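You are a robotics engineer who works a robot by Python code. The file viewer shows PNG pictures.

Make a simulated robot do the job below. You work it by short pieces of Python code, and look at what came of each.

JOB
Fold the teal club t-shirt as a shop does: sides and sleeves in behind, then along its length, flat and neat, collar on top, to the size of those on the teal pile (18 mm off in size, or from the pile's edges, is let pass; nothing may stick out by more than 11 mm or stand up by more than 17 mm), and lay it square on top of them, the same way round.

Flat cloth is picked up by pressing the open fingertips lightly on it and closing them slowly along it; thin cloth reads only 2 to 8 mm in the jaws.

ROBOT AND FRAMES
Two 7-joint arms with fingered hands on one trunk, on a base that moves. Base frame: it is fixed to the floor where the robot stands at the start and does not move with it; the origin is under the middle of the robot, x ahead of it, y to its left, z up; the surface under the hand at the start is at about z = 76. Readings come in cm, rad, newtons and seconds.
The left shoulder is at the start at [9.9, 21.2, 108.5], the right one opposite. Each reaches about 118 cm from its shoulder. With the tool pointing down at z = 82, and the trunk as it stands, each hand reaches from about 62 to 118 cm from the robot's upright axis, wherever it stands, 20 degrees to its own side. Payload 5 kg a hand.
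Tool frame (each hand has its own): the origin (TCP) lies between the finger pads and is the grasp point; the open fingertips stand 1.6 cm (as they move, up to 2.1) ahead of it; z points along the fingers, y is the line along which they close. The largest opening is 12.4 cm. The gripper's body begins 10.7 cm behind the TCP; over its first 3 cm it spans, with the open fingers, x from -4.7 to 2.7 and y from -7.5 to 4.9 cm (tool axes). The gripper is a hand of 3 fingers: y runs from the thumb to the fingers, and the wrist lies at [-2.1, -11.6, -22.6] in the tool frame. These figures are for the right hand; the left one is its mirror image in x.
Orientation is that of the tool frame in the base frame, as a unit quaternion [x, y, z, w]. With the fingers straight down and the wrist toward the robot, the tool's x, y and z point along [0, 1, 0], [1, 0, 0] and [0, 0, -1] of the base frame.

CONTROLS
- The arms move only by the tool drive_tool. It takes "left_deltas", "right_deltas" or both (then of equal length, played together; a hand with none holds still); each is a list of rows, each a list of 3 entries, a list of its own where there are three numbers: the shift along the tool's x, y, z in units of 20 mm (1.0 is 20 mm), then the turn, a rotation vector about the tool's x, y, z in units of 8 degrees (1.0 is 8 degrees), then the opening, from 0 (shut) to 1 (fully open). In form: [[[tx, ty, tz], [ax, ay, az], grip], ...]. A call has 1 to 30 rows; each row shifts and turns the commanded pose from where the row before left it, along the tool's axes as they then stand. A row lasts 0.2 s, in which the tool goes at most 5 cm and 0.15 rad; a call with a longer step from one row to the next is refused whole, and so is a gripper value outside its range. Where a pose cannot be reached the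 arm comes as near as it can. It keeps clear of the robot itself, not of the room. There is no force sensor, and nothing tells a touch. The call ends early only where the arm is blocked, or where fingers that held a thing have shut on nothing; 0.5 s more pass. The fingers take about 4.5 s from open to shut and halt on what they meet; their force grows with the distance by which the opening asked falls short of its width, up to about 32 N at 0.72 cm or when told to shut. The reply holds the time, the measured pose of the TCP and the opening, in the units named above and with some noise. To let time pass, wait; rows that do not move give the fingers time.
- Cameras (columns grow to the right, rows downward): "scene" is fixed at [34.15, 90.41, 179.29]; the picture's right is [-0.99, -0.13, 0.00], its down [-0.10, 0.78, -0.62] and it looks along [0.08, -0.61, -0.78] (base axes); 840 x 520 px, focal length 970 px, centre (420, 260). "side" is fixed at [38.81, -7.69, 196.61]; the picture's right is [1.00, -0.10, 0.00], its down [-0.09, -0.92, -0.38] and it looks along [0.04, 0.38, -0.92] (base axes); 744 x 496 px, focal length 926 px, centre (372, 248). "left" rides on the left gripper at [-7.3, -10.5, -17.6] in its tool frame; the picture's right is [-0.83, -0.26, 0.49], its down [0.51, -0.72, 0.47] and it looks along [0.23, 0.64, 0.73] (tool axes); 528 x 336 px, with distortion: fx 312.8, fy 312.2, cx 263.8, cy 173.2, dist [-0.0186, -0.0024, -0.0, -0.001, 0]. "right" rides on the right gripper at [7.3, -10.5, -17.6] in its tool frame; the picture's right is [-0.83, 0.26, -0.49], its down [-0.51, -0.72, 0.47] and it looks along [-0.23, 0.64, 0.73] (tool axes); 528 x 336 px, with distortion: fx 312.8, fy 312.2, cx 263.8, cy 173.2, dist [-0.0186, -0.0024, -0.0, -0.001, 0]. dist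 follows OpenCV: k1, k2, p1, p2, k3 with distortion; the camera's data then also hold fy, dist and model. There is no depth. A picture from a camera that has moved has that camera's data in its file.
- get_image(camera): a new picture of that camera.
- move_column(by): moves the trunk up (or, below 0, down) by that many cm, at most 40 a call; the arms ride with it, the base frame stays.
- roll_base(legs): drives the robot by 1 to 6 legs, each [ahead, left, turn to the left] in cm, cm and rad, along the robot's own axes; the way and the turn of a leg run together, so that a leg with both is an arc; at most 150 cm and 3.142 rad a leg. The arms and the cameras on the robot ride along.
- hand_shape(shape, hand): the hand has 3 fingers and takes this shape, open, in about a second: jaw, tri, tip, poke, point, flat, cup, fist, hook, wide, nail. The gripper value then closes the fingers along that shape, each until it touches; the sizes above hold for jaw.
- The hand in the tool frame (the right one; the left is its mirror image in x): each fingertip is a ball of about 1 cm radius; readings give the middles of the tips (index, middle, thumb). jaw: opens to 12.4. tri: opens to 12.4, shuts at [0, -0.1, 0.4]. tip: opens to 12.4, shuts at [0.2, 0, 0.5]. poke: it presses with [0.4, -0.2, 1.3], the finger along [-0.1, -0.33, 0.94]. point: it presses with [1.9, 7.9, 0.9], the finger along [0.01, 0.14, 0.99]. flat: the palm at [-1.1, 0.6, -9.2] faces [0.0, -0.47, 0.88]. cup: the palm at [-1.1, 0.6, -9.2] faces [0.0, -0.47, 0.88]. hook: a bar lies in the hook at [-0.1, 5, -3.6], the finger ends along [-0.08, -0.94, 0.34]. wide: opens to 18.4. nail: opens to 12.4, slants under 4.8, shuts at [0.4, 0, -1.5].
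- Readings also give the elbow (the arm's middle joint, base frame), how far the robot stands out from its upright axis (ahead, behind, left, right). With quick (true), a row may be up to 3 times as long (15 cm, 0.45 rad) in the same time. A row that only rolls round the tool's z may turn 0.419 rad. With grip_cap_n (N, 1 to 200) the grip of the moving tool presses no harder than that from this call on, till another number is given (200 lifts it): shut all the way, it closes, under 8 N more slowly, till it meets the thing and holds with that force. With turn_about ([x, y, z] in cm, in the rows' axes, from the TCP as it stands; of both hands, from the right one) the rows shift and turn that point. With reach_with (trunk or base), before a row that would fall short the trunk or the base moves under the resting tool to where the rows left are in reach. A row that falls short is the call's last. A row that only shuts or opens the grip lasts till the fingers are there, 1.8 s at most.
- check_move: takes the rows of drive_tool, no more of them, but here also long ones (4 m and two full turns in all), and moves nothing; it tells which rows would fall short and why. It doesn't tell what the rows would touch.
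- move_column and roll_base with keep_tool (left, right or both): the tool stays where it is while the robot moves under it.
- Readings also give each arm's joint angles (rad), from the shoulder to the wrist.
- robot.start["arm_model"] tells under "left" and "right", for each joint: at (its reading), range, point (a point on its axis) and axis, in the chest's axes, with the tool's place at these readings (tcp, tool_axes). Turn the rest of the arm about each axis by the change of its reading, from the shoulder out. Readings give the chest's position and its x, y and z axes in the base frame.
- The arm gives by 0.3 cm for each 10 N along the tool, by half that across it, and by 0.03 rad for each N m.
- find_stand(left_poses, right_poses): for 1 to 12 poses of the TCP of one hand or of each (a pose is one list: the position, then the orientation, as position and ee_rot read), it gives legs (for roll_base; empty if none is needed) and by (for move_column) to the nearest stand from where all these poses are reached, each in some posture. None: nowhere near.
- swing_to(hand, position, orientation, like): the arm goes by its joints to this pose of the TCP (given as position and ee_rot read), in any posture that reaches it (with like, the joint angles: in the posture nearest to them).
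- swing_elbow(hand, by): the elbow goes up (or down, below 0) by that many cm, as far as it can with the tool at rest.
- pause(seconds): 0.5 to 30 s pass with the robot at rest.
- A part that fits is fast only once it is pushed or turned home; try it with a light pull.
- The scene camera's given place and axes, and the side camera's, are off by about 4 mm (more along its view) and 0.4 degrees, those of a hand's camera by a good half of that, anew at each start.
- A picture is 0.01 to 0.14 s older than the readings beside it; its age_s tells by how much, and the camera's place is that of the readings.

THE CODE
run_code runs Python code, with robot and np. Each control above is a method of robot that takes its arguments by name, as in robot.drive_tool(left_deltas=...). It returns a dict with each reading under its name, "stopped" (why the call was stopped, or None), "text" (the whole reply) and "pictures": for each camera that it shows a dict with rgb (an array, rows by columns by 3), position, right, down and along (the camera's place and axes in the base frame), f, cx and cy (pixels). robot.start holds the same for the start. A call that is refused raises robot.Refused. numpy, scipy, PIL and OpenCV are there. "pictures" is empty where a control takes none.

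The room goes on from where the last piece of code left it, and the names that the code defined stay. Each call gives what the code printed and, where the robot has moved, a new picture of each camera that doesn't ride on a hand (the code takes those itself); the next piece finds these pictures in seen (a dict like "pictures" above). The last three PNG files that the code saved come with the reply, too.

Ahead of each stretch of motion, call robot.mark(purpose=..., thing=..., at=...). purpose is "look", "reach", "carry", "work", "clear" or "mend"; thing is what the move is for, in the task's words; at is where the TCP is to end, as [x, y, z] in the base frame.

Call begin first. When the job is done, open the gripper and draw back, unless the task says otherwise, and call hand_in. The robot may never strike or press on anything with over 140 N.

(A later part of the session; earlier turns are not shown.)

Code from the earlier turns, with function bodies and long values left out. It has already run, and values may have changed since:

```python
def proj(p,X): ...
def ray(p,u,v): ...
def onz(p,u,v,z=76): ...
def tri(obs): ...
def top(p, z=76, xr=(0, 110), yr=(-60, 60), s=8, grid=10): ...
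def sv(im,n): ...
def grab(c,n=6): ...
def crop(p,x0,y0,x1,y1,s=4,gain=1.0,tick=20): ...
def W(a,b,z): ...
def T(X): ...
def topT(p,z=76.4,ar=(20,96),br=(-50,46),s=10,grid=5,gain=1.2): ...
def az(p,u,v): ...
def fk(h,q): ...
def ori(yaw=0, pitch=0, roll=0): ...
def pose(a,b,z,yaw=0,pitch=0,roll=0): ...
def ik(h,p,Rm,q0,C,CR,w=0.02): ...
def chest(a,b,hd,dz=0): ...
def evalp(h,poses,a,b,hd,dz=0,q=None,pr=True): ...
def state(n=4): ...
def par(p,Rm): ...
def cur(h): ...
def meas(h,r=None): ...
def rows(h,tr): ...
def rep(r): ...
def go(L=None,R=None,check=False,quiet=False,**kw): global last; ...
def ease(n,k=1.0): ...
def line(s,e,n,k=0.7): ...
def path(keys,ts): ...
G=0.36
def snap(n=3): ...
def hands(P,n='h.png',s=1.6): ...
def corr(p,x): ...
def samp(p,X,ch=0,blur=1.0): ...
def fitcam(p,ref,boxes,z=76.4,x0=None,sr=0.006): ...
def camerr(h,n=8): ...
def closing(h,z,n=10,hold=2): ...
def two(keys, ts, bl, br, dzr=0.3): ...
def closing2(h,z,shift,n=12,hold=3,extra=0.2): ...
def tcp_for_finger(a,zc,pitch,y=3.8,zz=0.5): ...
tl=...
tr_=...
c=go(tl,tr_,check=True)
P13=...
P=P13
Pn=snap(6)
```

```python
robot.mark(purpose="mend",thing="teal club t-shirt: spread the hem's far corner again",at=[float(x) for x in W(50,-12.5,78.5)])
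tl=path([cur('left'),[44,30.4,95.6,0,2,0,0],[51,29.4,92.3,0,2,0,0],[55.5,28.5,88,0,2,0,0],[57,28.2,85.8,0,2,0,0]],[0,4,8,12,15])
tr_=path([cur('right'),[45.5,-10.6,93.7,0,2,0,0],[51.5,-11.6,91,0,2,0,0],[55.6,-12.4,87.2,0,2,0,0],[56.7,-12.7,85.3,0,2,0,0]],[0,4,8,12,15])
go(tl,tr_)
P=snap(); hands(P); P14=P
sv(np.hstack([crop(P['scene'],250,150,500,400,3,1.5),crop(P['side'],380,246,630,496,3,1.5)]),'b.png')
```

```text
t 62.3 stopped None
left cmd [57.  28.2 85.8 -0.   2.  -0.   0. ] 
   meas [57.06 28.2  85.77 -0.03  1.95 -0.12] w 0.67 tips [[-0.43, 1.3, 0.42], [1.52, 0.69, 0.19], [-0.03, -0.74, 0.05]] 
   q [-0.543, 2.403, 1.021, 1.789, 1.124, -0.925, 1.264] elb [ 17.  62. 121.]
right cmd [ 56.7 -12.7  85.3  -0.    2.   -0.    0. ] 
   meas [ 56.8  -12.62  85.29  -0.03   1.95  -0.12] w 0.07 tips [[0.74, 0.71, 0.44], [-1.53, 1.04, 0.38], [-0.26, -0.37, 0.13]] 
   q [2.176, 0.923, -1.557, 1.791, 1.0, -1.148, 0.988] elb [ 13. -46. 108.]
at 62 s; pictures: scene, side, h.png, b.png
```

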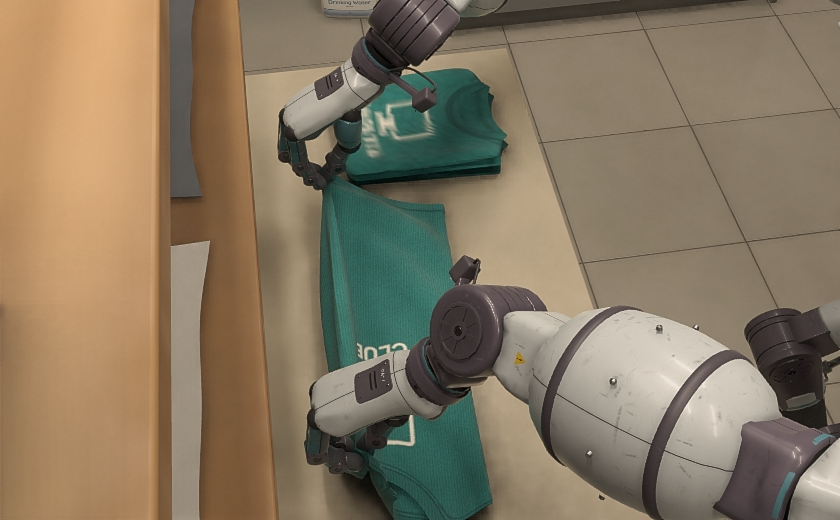

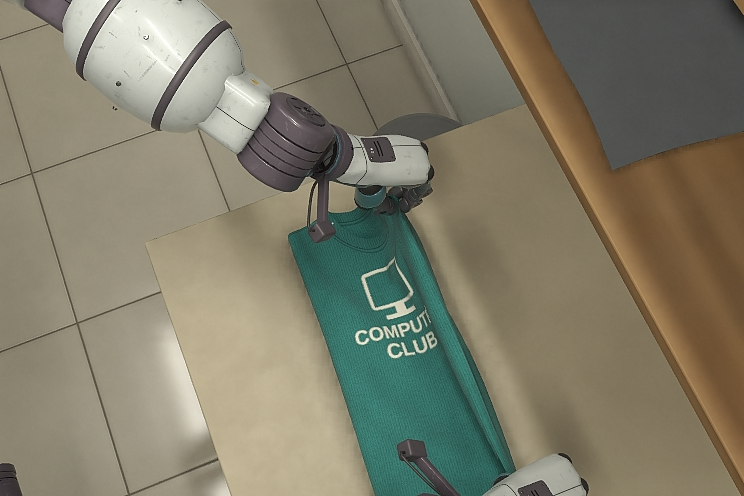

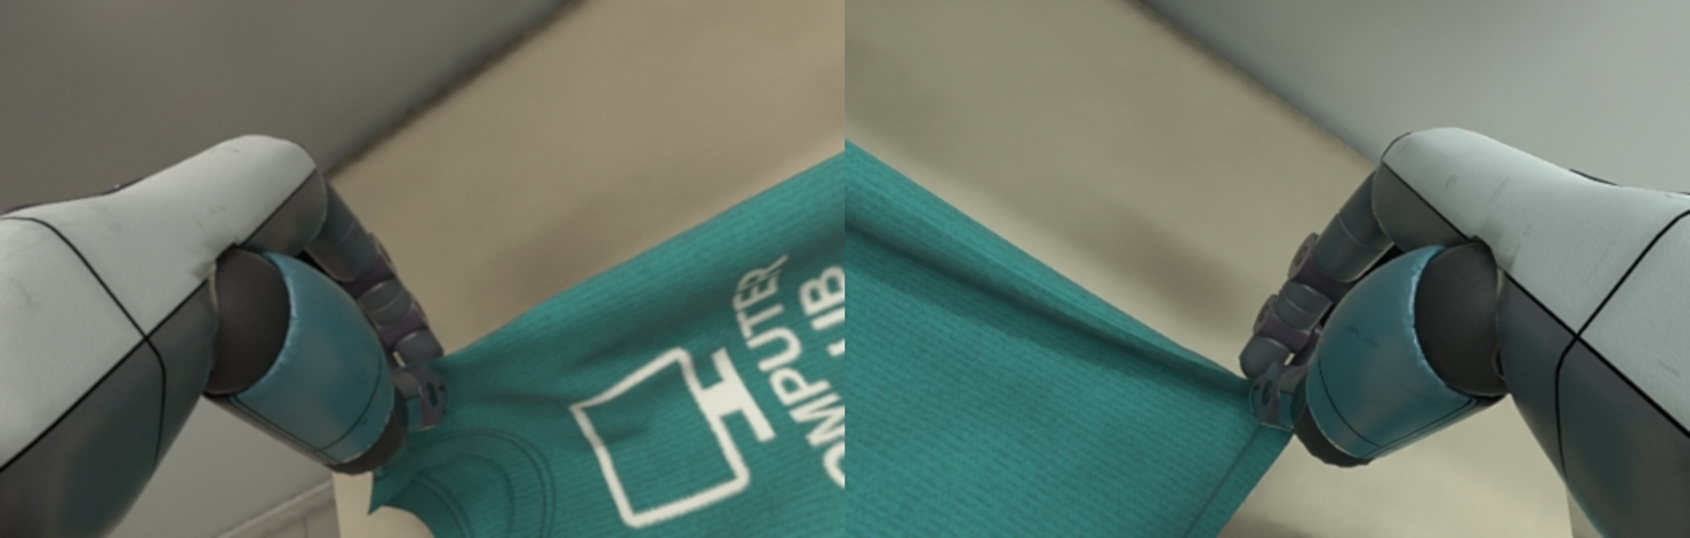

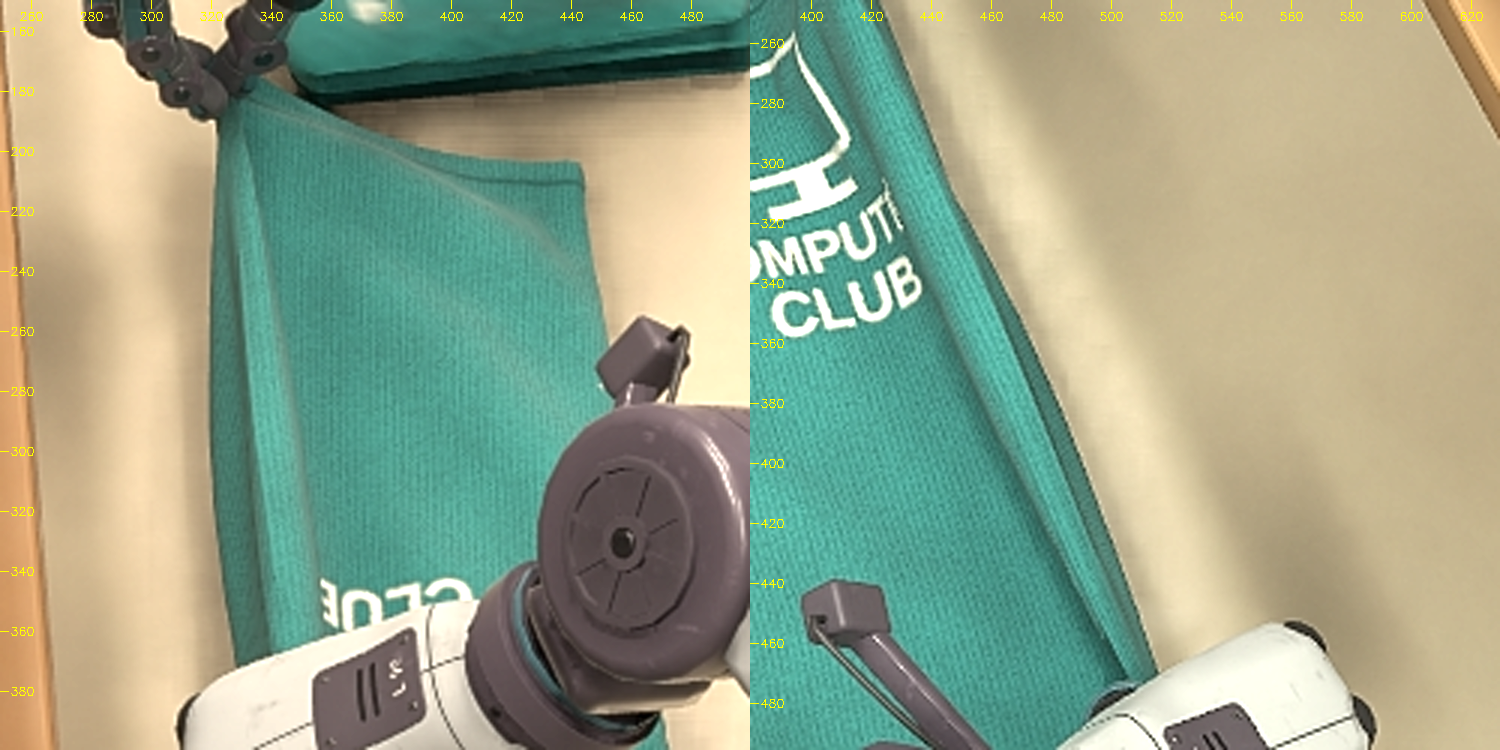

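```python
tr_=path([cur('right'),[53.5,-12,82,0,2,0,0],[50.5,-11.2,79.3,0,2,0,0],[50,-11,78.8,0,2,0,0]],[0,4,8,10])
go(None,tr_)
P=snap(); hands(P); P15=P
sv(np.hstack([crop(P['scene'],250,150,500,400,3,1.5),crop(P['side'],380,246,630,496,3,1.5)]),'b.png')
```

```text
t 64.9 stopped None
left cmd [57.  28.2 85.8 -0.   2.  -0.   0. ] 
   meas [57.06 28.2  85.84 -0.19  2.04 -0.05] w 0.67 tips [[-0.43, 1.3, 0.42], [1.52, 0.69, 0.19], [-0.03, -0.74, 0.05]] 
   q [-0.541, 2.402, 1.021, 1.791, 1.122, -0.925, 1.264] elb [ 17.  62. 121.]
right cmd [ 50.  -11.   78.8  -0.    2.   -0.    0. ] 
   meas [ 50.09 -10.98  78.85  -0.03   2.04  -0.05] w 0.07 tips [[0.74, 0.71, 0.44], [-1.53, 1.04, 0.38], [-0.26, -0.37, 0.13]] 
   q [2.087, 0.984, -1.59, 1.974, 0.848, -1.152, 1.152] elb [ 11. -48. 105.]
at 65 s; pictures: scene, side, h.png, b.png
```

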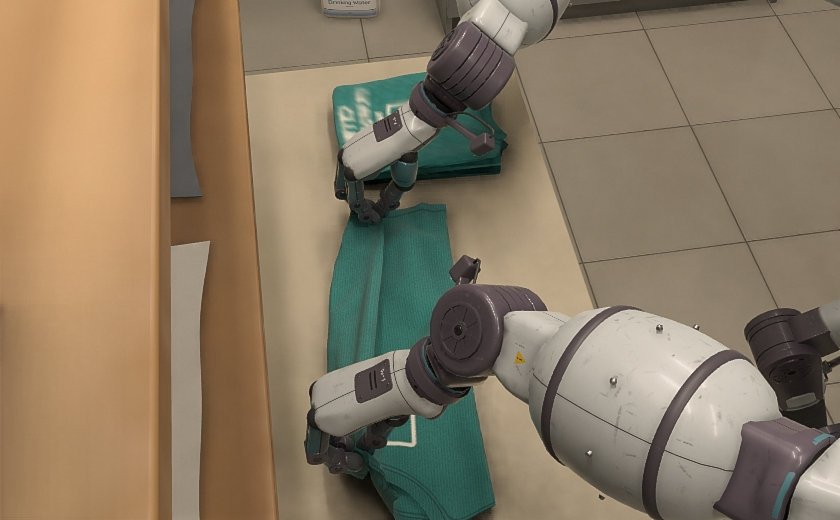

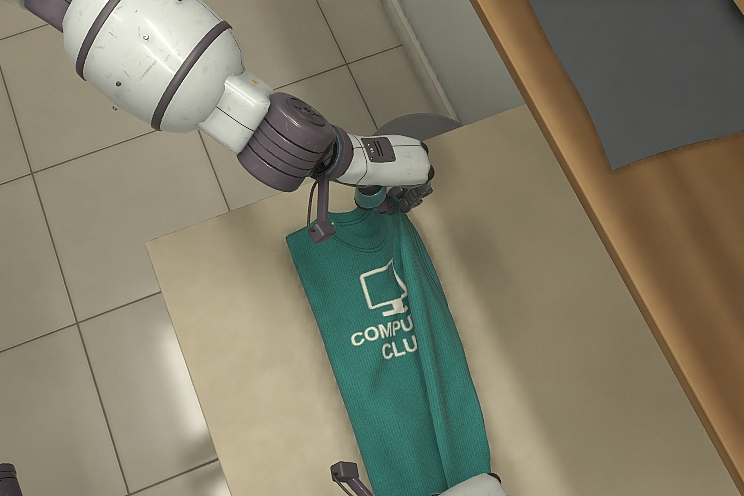

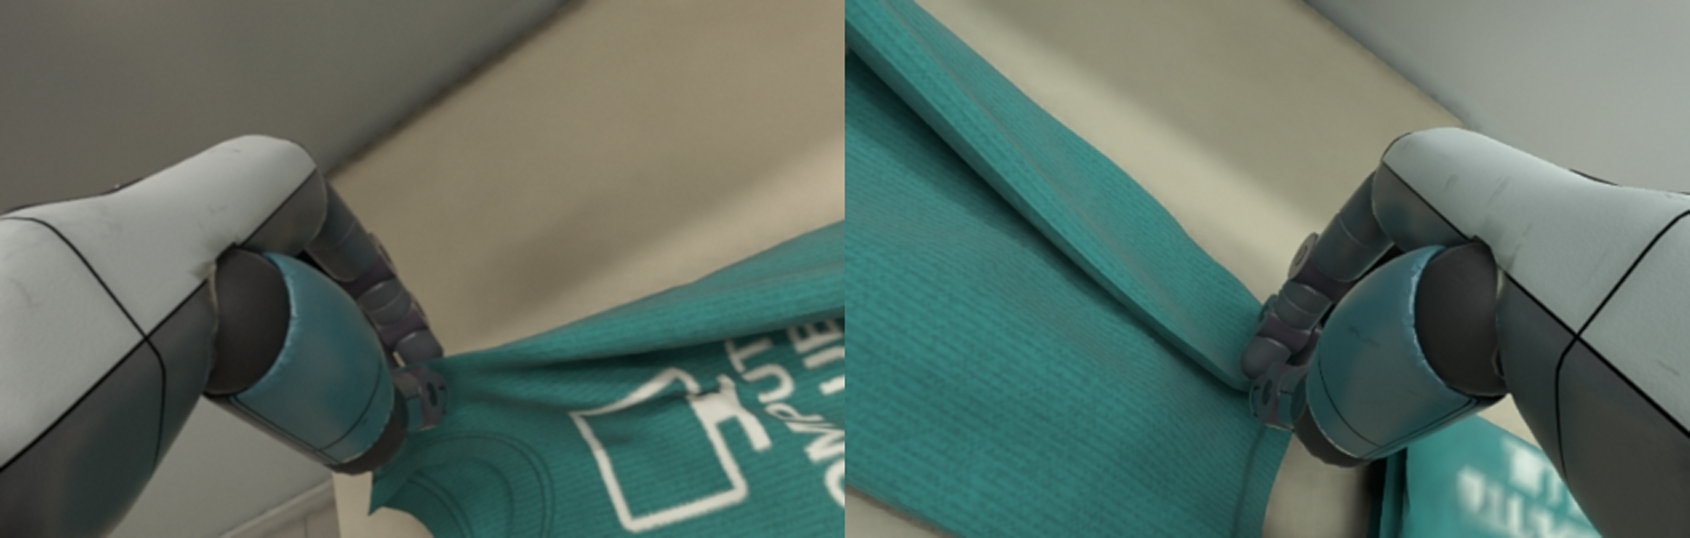

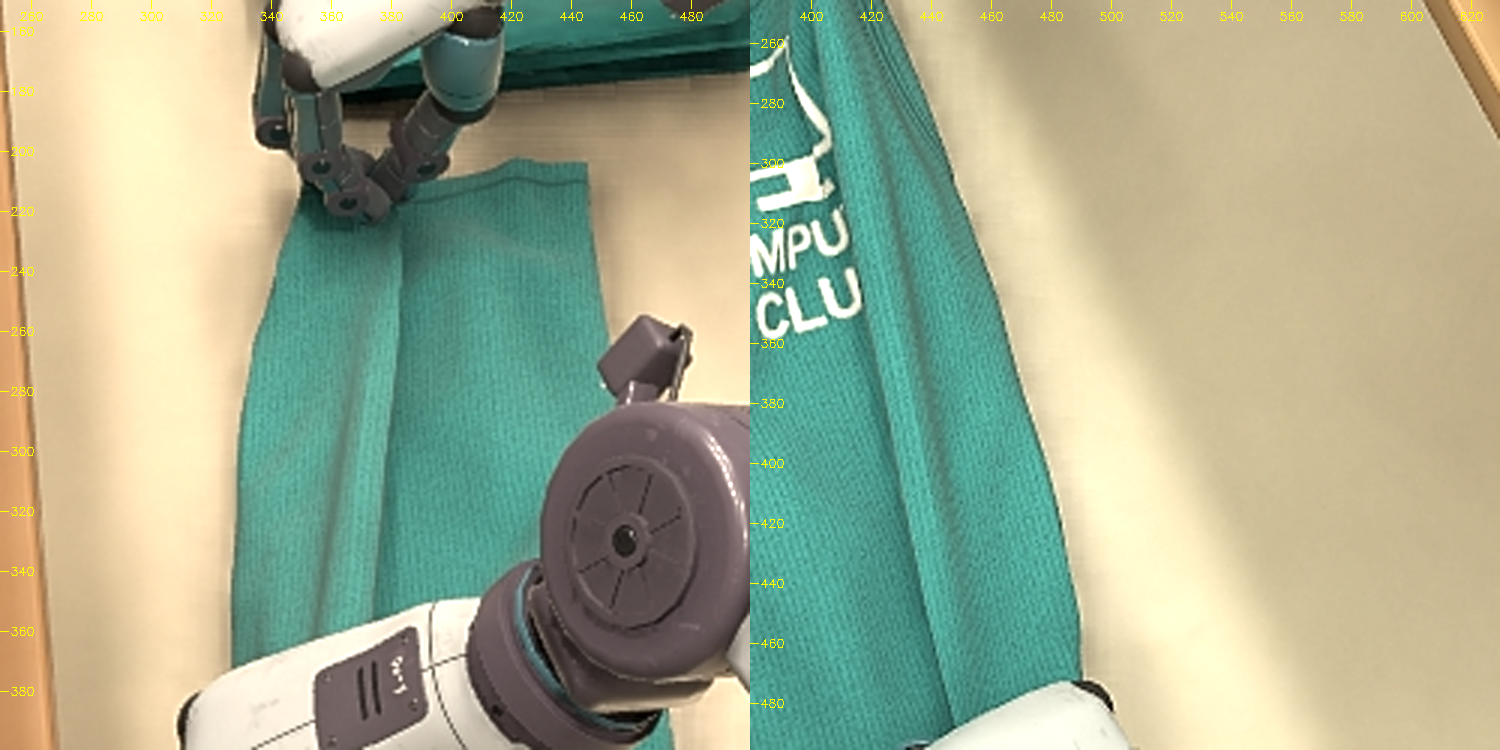

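```python
sv(np.vstack([topT(P14['side'],76.8,(36,66),(-15,42),18,2),topT(P15['side'],76.8,(36,66),(-15,42),18,2)]),'a.png')
sv(np.vstack([topT(P13['scene'],76.3,(34,66),(-18,38),18,2),topT(P15['scene'],76.5,(34,66),(-18,38),18,2)]),'b.png')
```

```text
at 65 s; pictures: a.png, b.png
```

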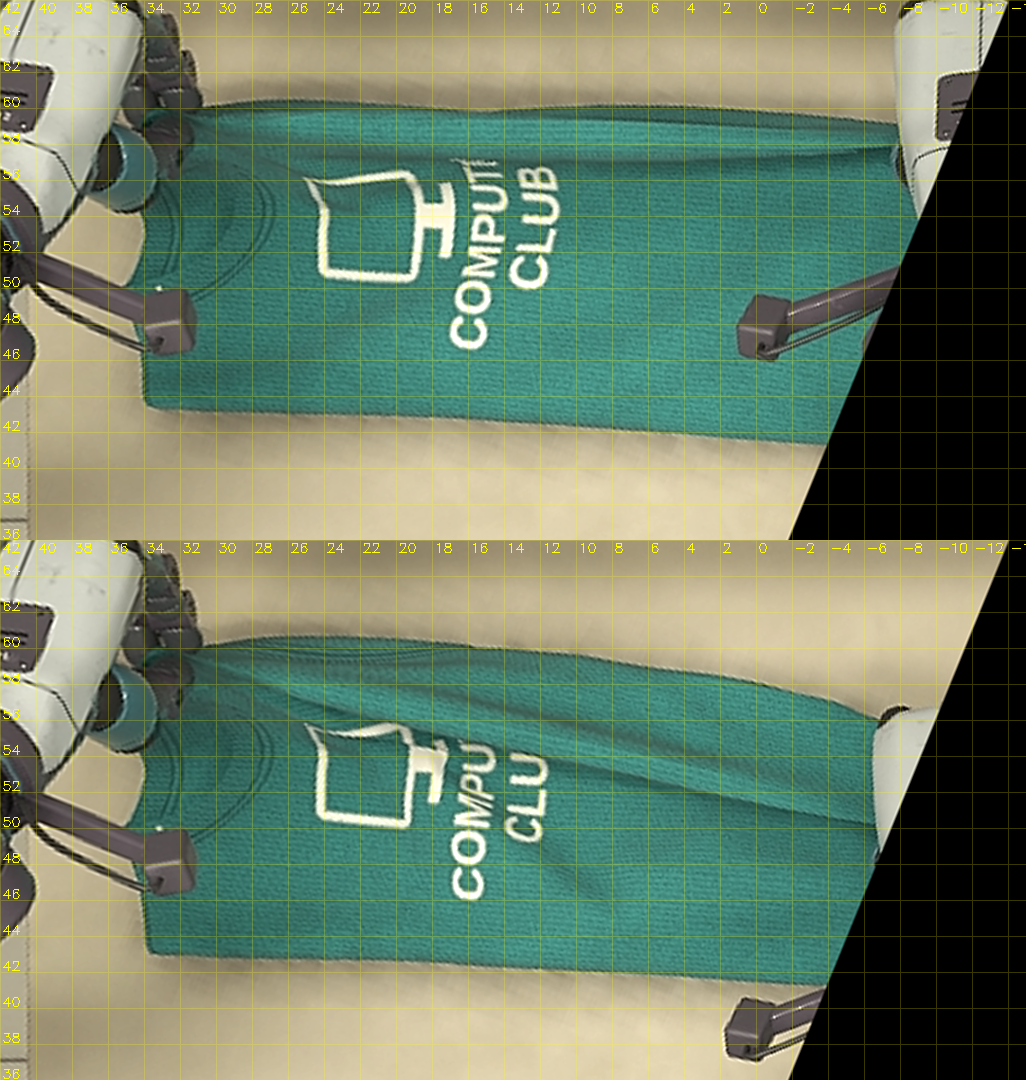

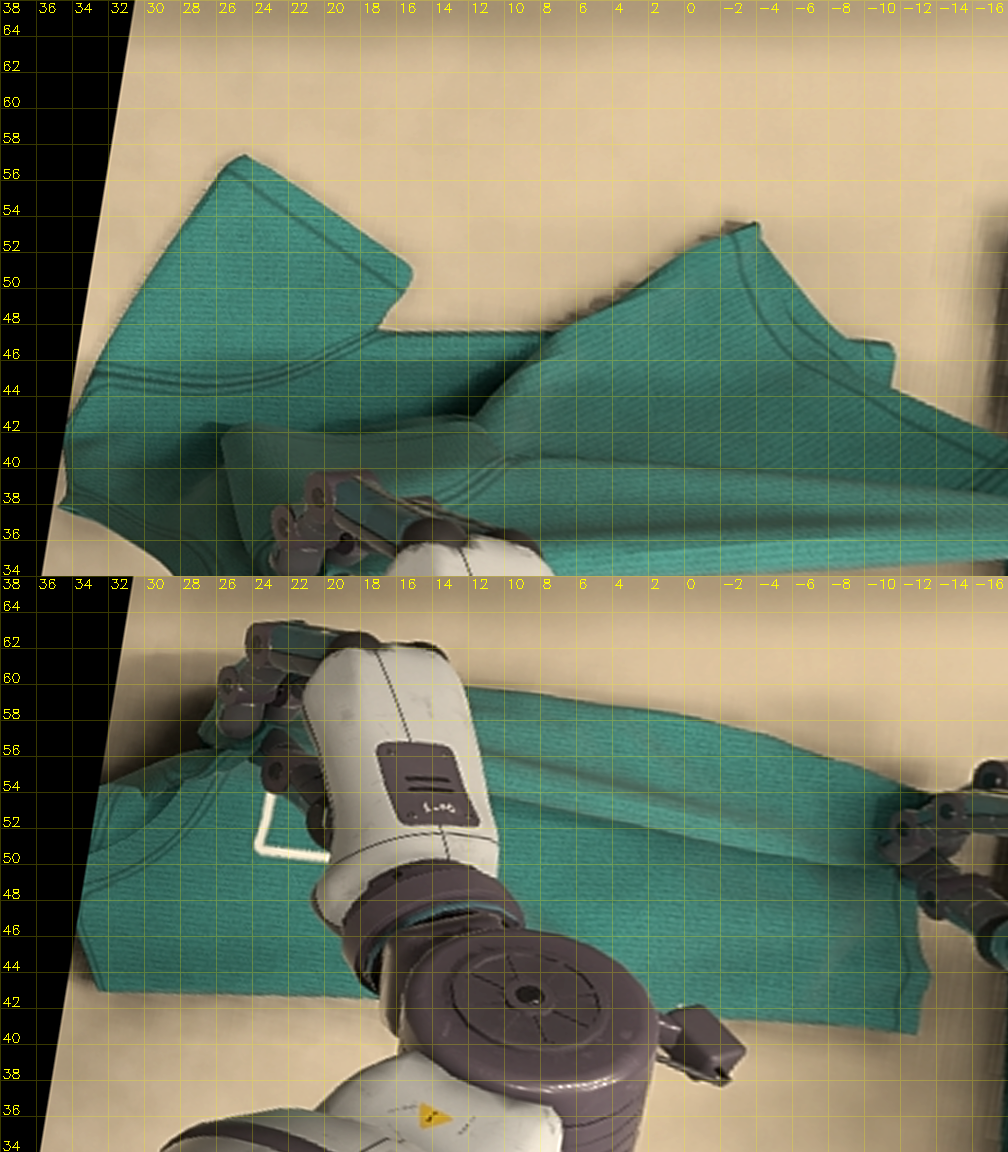

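```python
robot.mark(purpose="mend",thing="teal club t-shirt: set the far side down and take it by the near fold",at=[float(x) for x in W(42.7,-9.6,77.5)])
tl=path([cur('left'),[59.3,28.4,81.5,0,0,0,0],[60.3,28.5,78.9,0,-3,0,0]],[0,4,8])
tr_=path([cur('right'),[51.5,-11,78.8,0,2,0,0],[52.5,-10.9,78.9,0,2,0,0]],[0,4,8])
def opening(tr,gs,dz=0.0):
    o=np.tile(tr[-1],(len(gs),1)); o[:,6]=gs; o[:,2]+=np.linspace(0,dz,len(gs)+1)[1:]; return o
tl=np.vstack([tl,opening(tl,[0.13,0.17,0.21,0.25],0.4)]); tr_=np.vstack([tr_,opening(tr_,[0.13,0.17,0.21,0.25],0.4)])
def ext(tr,keys,ts): return np.vstack([tr,path([tr[-1]]+keys,[0]+ts)])
tl=ext(tl,[[59.5,28.7,82.5,0,-1,0,G],[52,30,84,-2,2,0,G],[45.3,31,82.2,-3,4,0,G]],[4,8,13])
tr_=ext(tr_,[[52,-10.8,82.5,0,2,0,G],[47.5,-10.2,84,-2,3,0,G],[43,-9.6,82.5,-3,4,0,G]],[4,8,13])
go(tl,tr_)
P=snap(); hands(P); P16=P
sv(np.vstack([topT(P['side'],76.8,(36,66),(-18,42),18,2),topT(P['scene'],76.5,(34,66),(-18,42),18,2)]),'a.png')
```

```text
t 70.5 stopped None
left cmd [45.3  31.   82.2  -3.    4.    0.    0.36] 
   meas [45.27 30.96 82.3  -2.8   3.9  -0.15] w 4.24 tips [[-0.86, 3.2, 0.44], [1.69, 3.18, 0.51], [0.12, -3.28, 0.4]] 
   q [-0.524, 2.196, 0.969, 2.129, 0.887, -0.974, 1.412] elb [ 10.  69. 119.]
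right cmd [43.   -9.6  82.5  -3.    4.    0.    0.36] 
   meas [43.09 -9.55 82.52 -2.97  4.01  0.09] w 4.25 tips [[0.78, 3.18, 0.46], [-1.42, 3.28, 0.49], [0.01, -3.3, 0.33]] 
   q [2.143, 1.047, -1.597, 2.192, 0.812, -1.292, 1.314] elb [  8. -50. 106.]
at 70 s; pictures: scene, side, h.png, a.png
```

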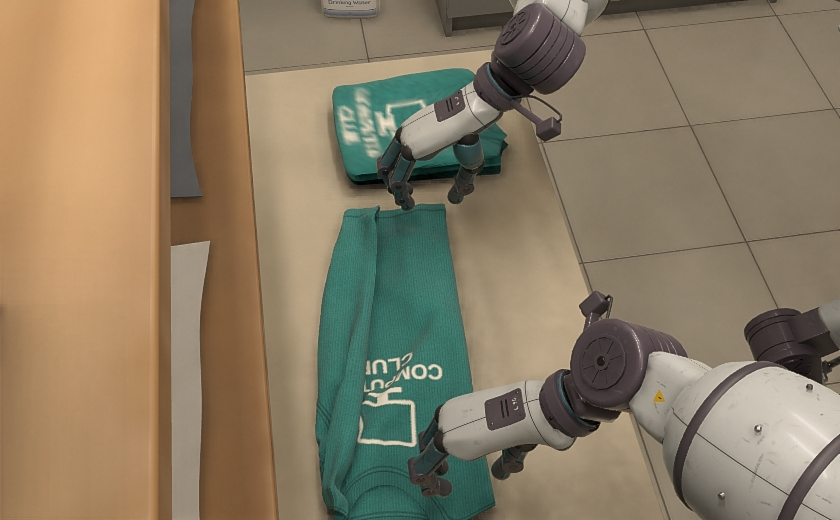

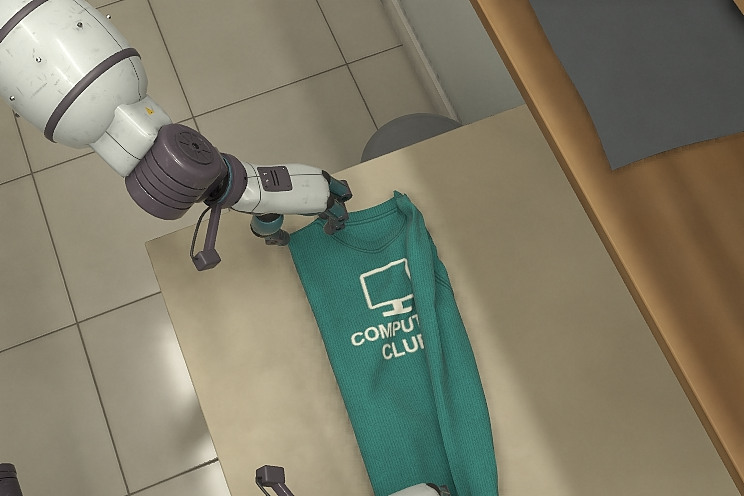

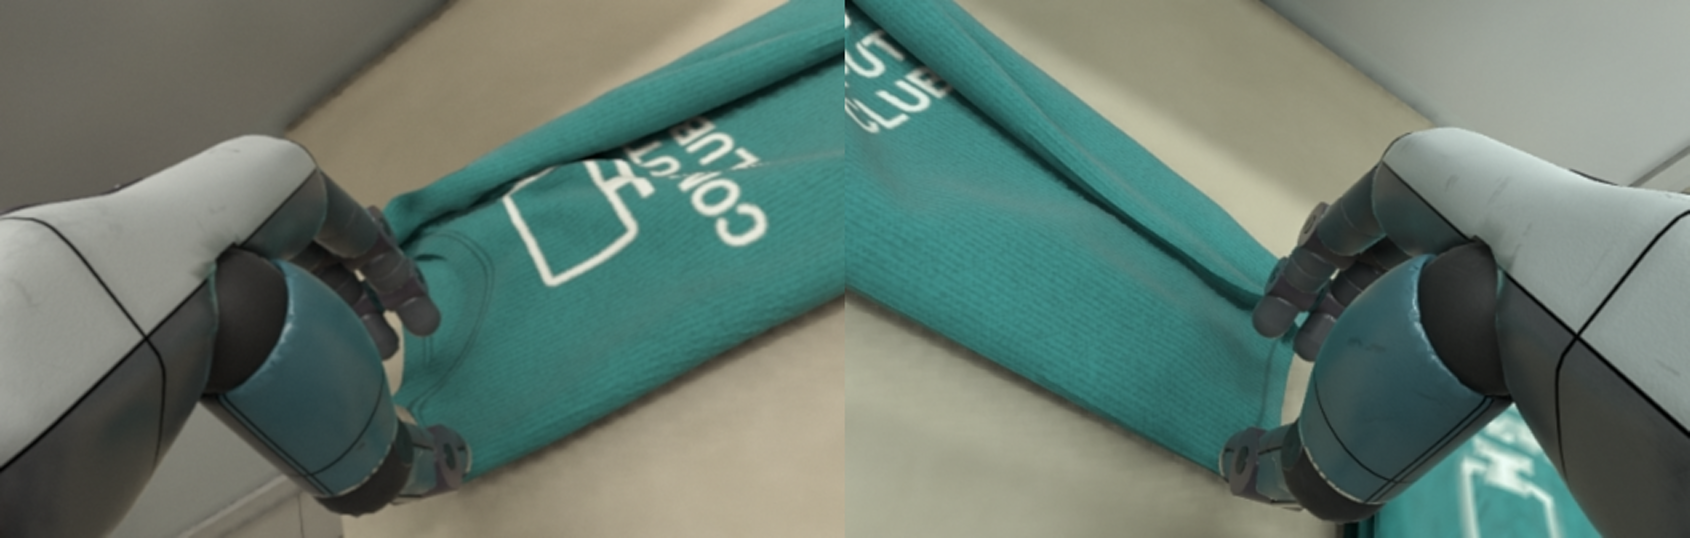

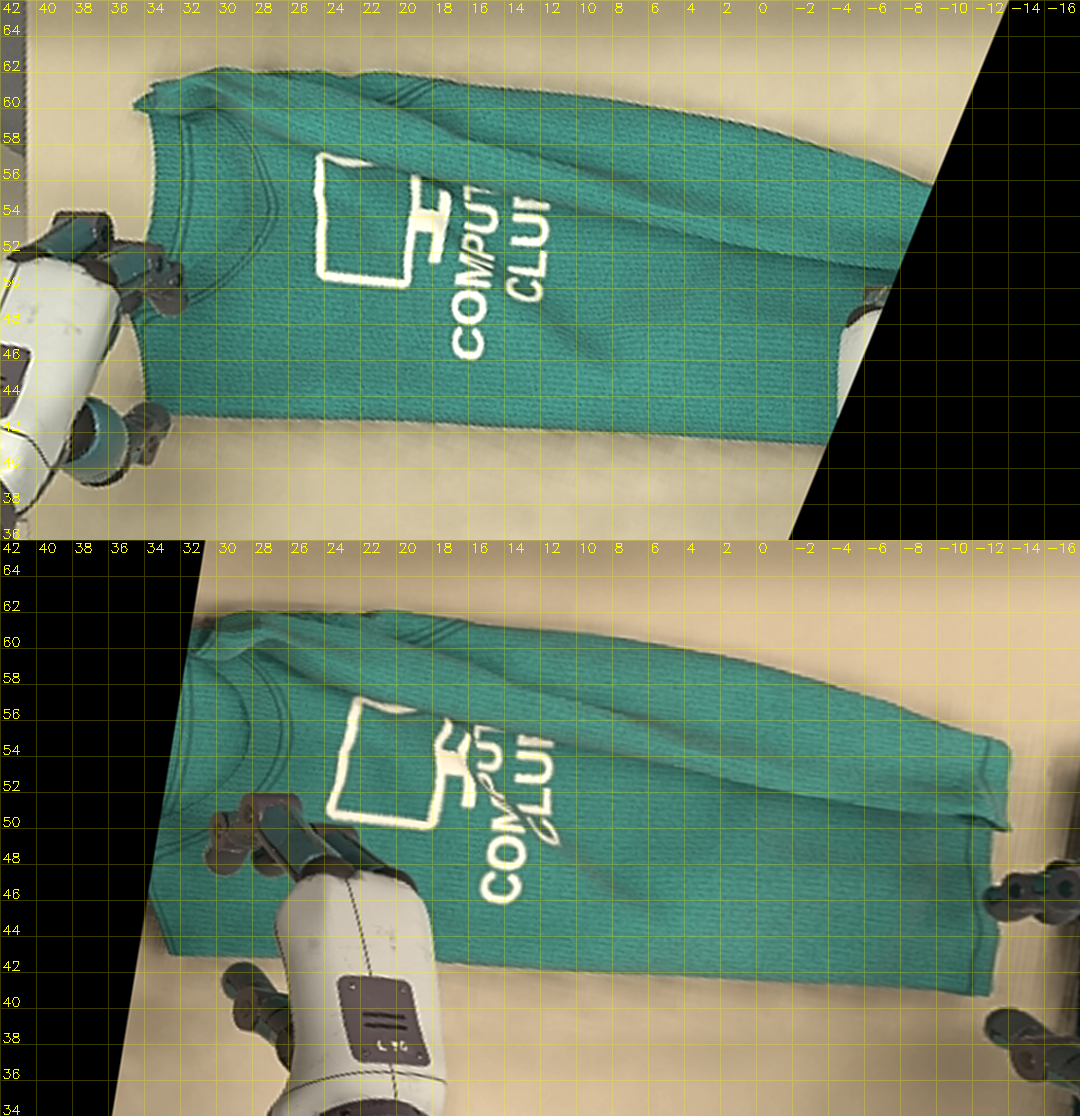

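```python
G4=0.33
go(line(cur('left'),[44.65,30.9,77.15,-3,4,0,G4],7),line(cur('right'),[42.65,-9.6,77.45,-3,4,0,G4],7))
P17=snap()
def shut(h,z=None,n=6):
    s=cur(h); gs=list(np.linspace(s[6],0.13,n+1)[1:])+[0,0]
    t=np.tile(s,(len(gs),1)); t[:,6]=gs
    if z is not None: t[:,2]=z
    return t
sv(np.hstack([crop(P17['left'],180,140,380,336,3,1.4),crop(P17['right'],150,140,350,336,3,1.4)]),'b.png')
sv(np.hstack([crop(P17['scene'],360,170,500,260,5,1.4),crop(P17['side'],240,180,380,270,5,1.4)]),'a.png')
```

```text
t 72.4 stopped None
left cmd [44.65 30.9  77.15 -3.    4.    0.    0.33] 
   meas [44.63 30.83 77.51 -2.79  3.63 -0.36] w 4.16 tips [[-0.9, 2.96, 0.53], [1.63, 2.99, 0.54], [0.08, -3.1, 0.35]] 
   q [-0.609, 2.206, 0.951, 2.124, 0.777, -0.953, 1.482] elb [ 11.  69. 116.]
right cmd [42.65 -9.6  77.45 -3.    4.    0.    0.33] 
   meas [42.71 -9.48 77.86 -2.9   3.94  0.18] w 4.15 tips [[0.84, 2.95, 0.45], [-1.55, 2.99, 0.5], [0.06, -3.01, 0.43]] 
   q [2.073, 1.04, -1.634, 2.18, 0.719, -1.248, 1.354] elb [  8. -50. 105.]
at 72 s; pictures: scene, side, b.png, a.png
```

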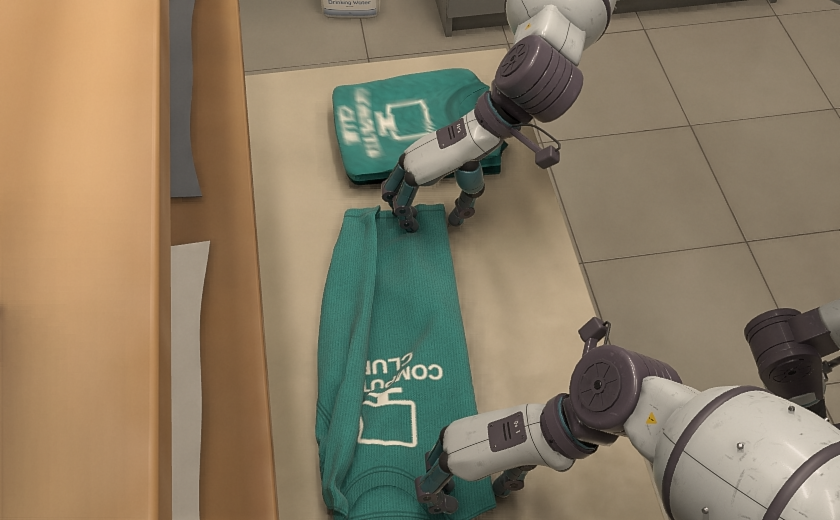

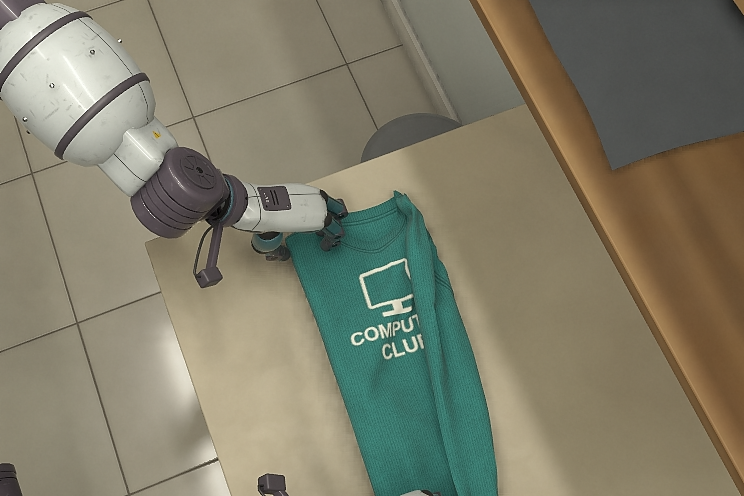

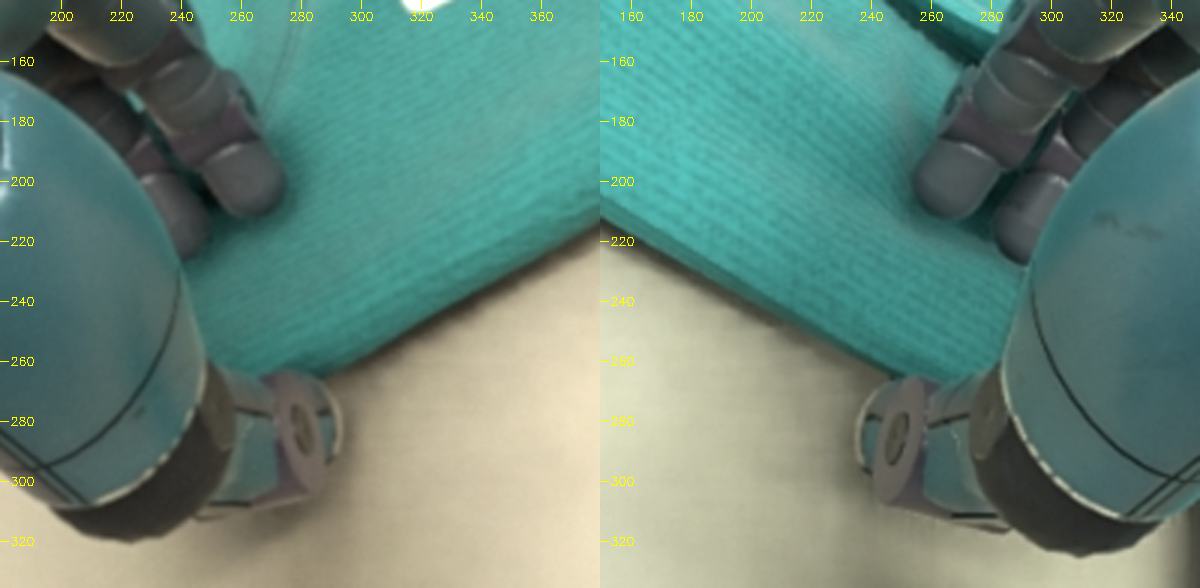

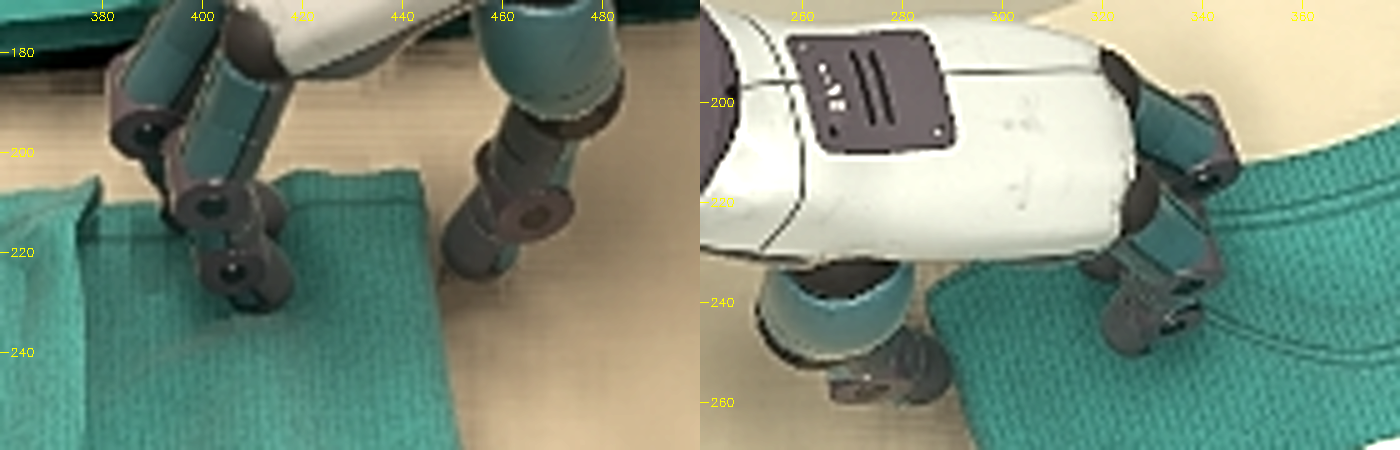

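```python
tl=shut('left',77.2); tr_=shut('right',77.52); tl[:,4]=1.5; tr_[:,4]=1.5
go(tl,tr_)
P18=snap()
go(line(cur('left'),[44.3,31.1,83,-3,2,0,0],6),line(cur('right'),[42.6,-9.6,83.3,-3,2,0,0],6))
P=snap(); P19=P
sv(np.vstack([np.hstack([crop(Q['left'],180,140,380,336,3,1.4),crop(Q['right'],150,140,350,336,3,1.4)]) for Q in (P18,P19)]),'b.png')
sv(np.vstack([np.hstack([crop(Q['scene'],360,160,500,260,5,1.4),crop(Q['side'],240,170,380,270,5,1.4)]) for Q in (P18,P19)]),'a.png')
```

```text
t 77.5 stopped None
left cmd [44.65 30.9  77.2  -3.    1.5   0.    0.  ] 
   meas [44.66 30.95 77.56 -2.8   1.63 -0.04] w 0.0 tips [[-0.94, 0.93, 0.54], [1.69, 0.26, 0.38], [-0.03, -1.11, 0.42]] 
   q [-0.595, 2.218, 0.946, 2.107, 0.838, -0.951, 1.445] elb [ 12.  69. 117.]
right cmd [42.65 -9.6  77.52 -3.    1.5   0.    0.  ] 
   meas [42.64 -9.46 77.76 -2.8   1.79 -0.05] w 0.65 tips [[0.87, 1.36, 0.42], [-1.53, 1.11, 0.4], [0.22, -0.73, 0.21]] 
   q [2.08, 1.033, -1.63, 2.164, 0.77, -1.255, 1.328] elb [  9. -49. 105.]
t 79.6 stopped None
left cmd [44.3 31.1 83.  -3.   2.   0.   0. ] 
   meas [44.3  31.11 83.08 -2.8   2.04 -0.  ] w 0.0 tips [[-0.87, 1.07, 0.59], [1.69, 0.26, 0.38], [-0.19, -0.98, 0.56]] 
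   q [-0.49, 2.194, 0.956, 2.14, 0.949, -0.983, 1.382] elb [ 10.  69. 120.]
right cmd [42.6 -9.6 83.3 -3.   2.   0.   0. ] 
   meas [42.64 -9.49 83.31 -2.89  2.11 -0.09] w 0.49 tips [[0.64, 1.35, 0.5], [-1.49, 1.11, 0.34], [0.14, -0.65, 0.16]] 
   q [2.161, 1.044, -1.59, 2.187, 0.867, -1.309, 1.292] elb [  8. -50. 107.]
at 80 s; pictures: scene, side, b.png, a.png
```

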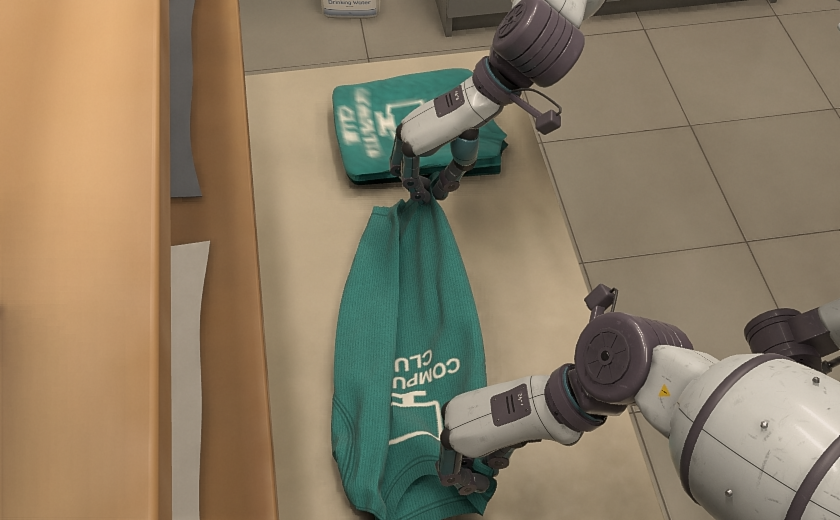

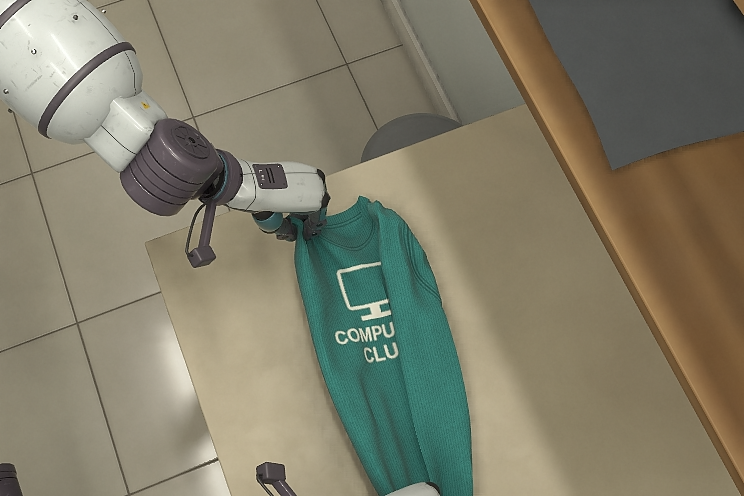

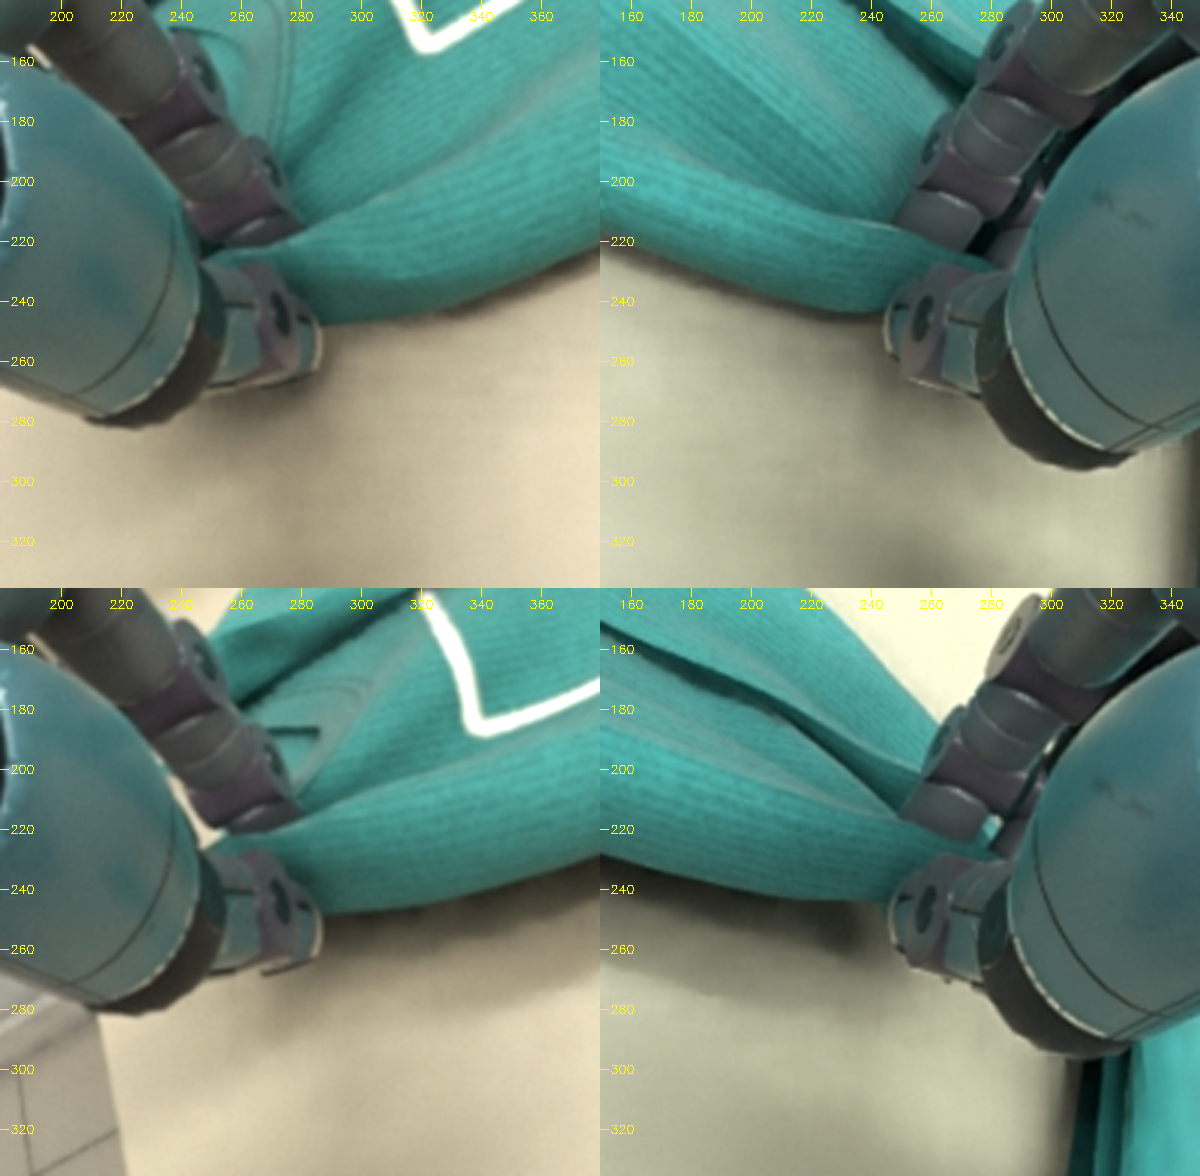

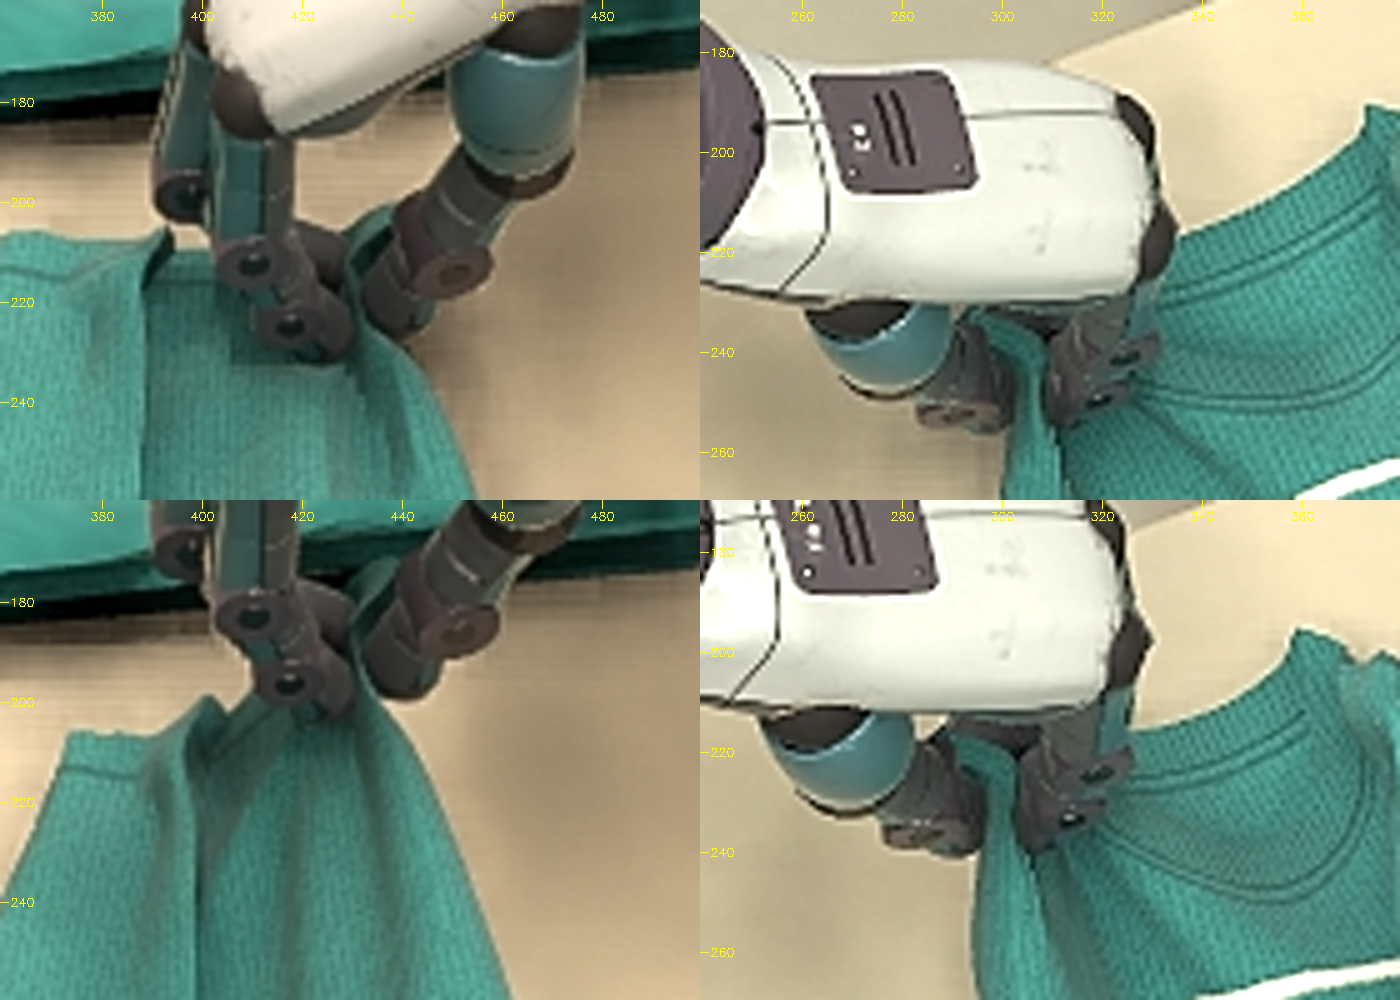

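```python
tl=path([cur('left'),[43,31.4,92,-2,2,0,0],[38,31.6,105,0,2,0,0],[31.5,31.6,114.3,0,2,0,0],[29.5,31.6,115.8,0,2,0,0]],[0,6,13,20,25])
tr_=path([cur('right'),[42,-9.5,92.3,-2,2,0,0],[37.7,-9.3,105.3,0,2,0,0],[31.5,-9.3,114.6,0,2,0,0],[29.5,-9.3,116.1,0,2,0,0]],[0,6,13,20,25])
c=go(tl,tr_,check=True)
if 'every row' in c['text']:
    go(tl,tr_)
    P=snap(); hands(P); P20=P
```

```text
every row is in reach
left fingertips at the last pose, as now bent (base frame): [[20.5, 38.2, 115.3], [19.0, 40.5, 115.6], [18.3, 38.3, 115.3]]
right fingertips at the last pose, as now bent (base frame): [[32.1, 0.7, 115.6], [32.4, -1.5, 115.7], [30.2, -0.5, 115.9]]
t 85.2 stopped None
left cmd [ 29.5  31.6 115.8  -0.    2.   -0.    0. ] 
   meas [ 29.46  31.6  115.87  -0.19   1.95  -0.12] w 0.0 tips [[-0.87, 1.07, 0.59], [1.69, 0.26, 0.38], [-0.09, -0.99, 0.52]] 
   q [0.056, 2.08, 1.223, 2.248, 1.648, -1.421, 1.155] elb [ -3.  72. 130.]
right cmd [ 29.5  -9.3 116.1  -0.    2.   -0.    0. ] 
   meas [ 29.46  -9.23 116.14  -0.12   1.88  -0.03] w 0.49 tips [[0.64, 1.35, 0.5], [-1.49, 1.11, 0.34], [0.14, -0.65, 0.16]] 
   q [2.634, 1.058, -1.26, 2.243, 1.532, -1.717, 1.164] elb [  5. -50. 120.]
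at 86 s; pictures: scene, side, h.png
```

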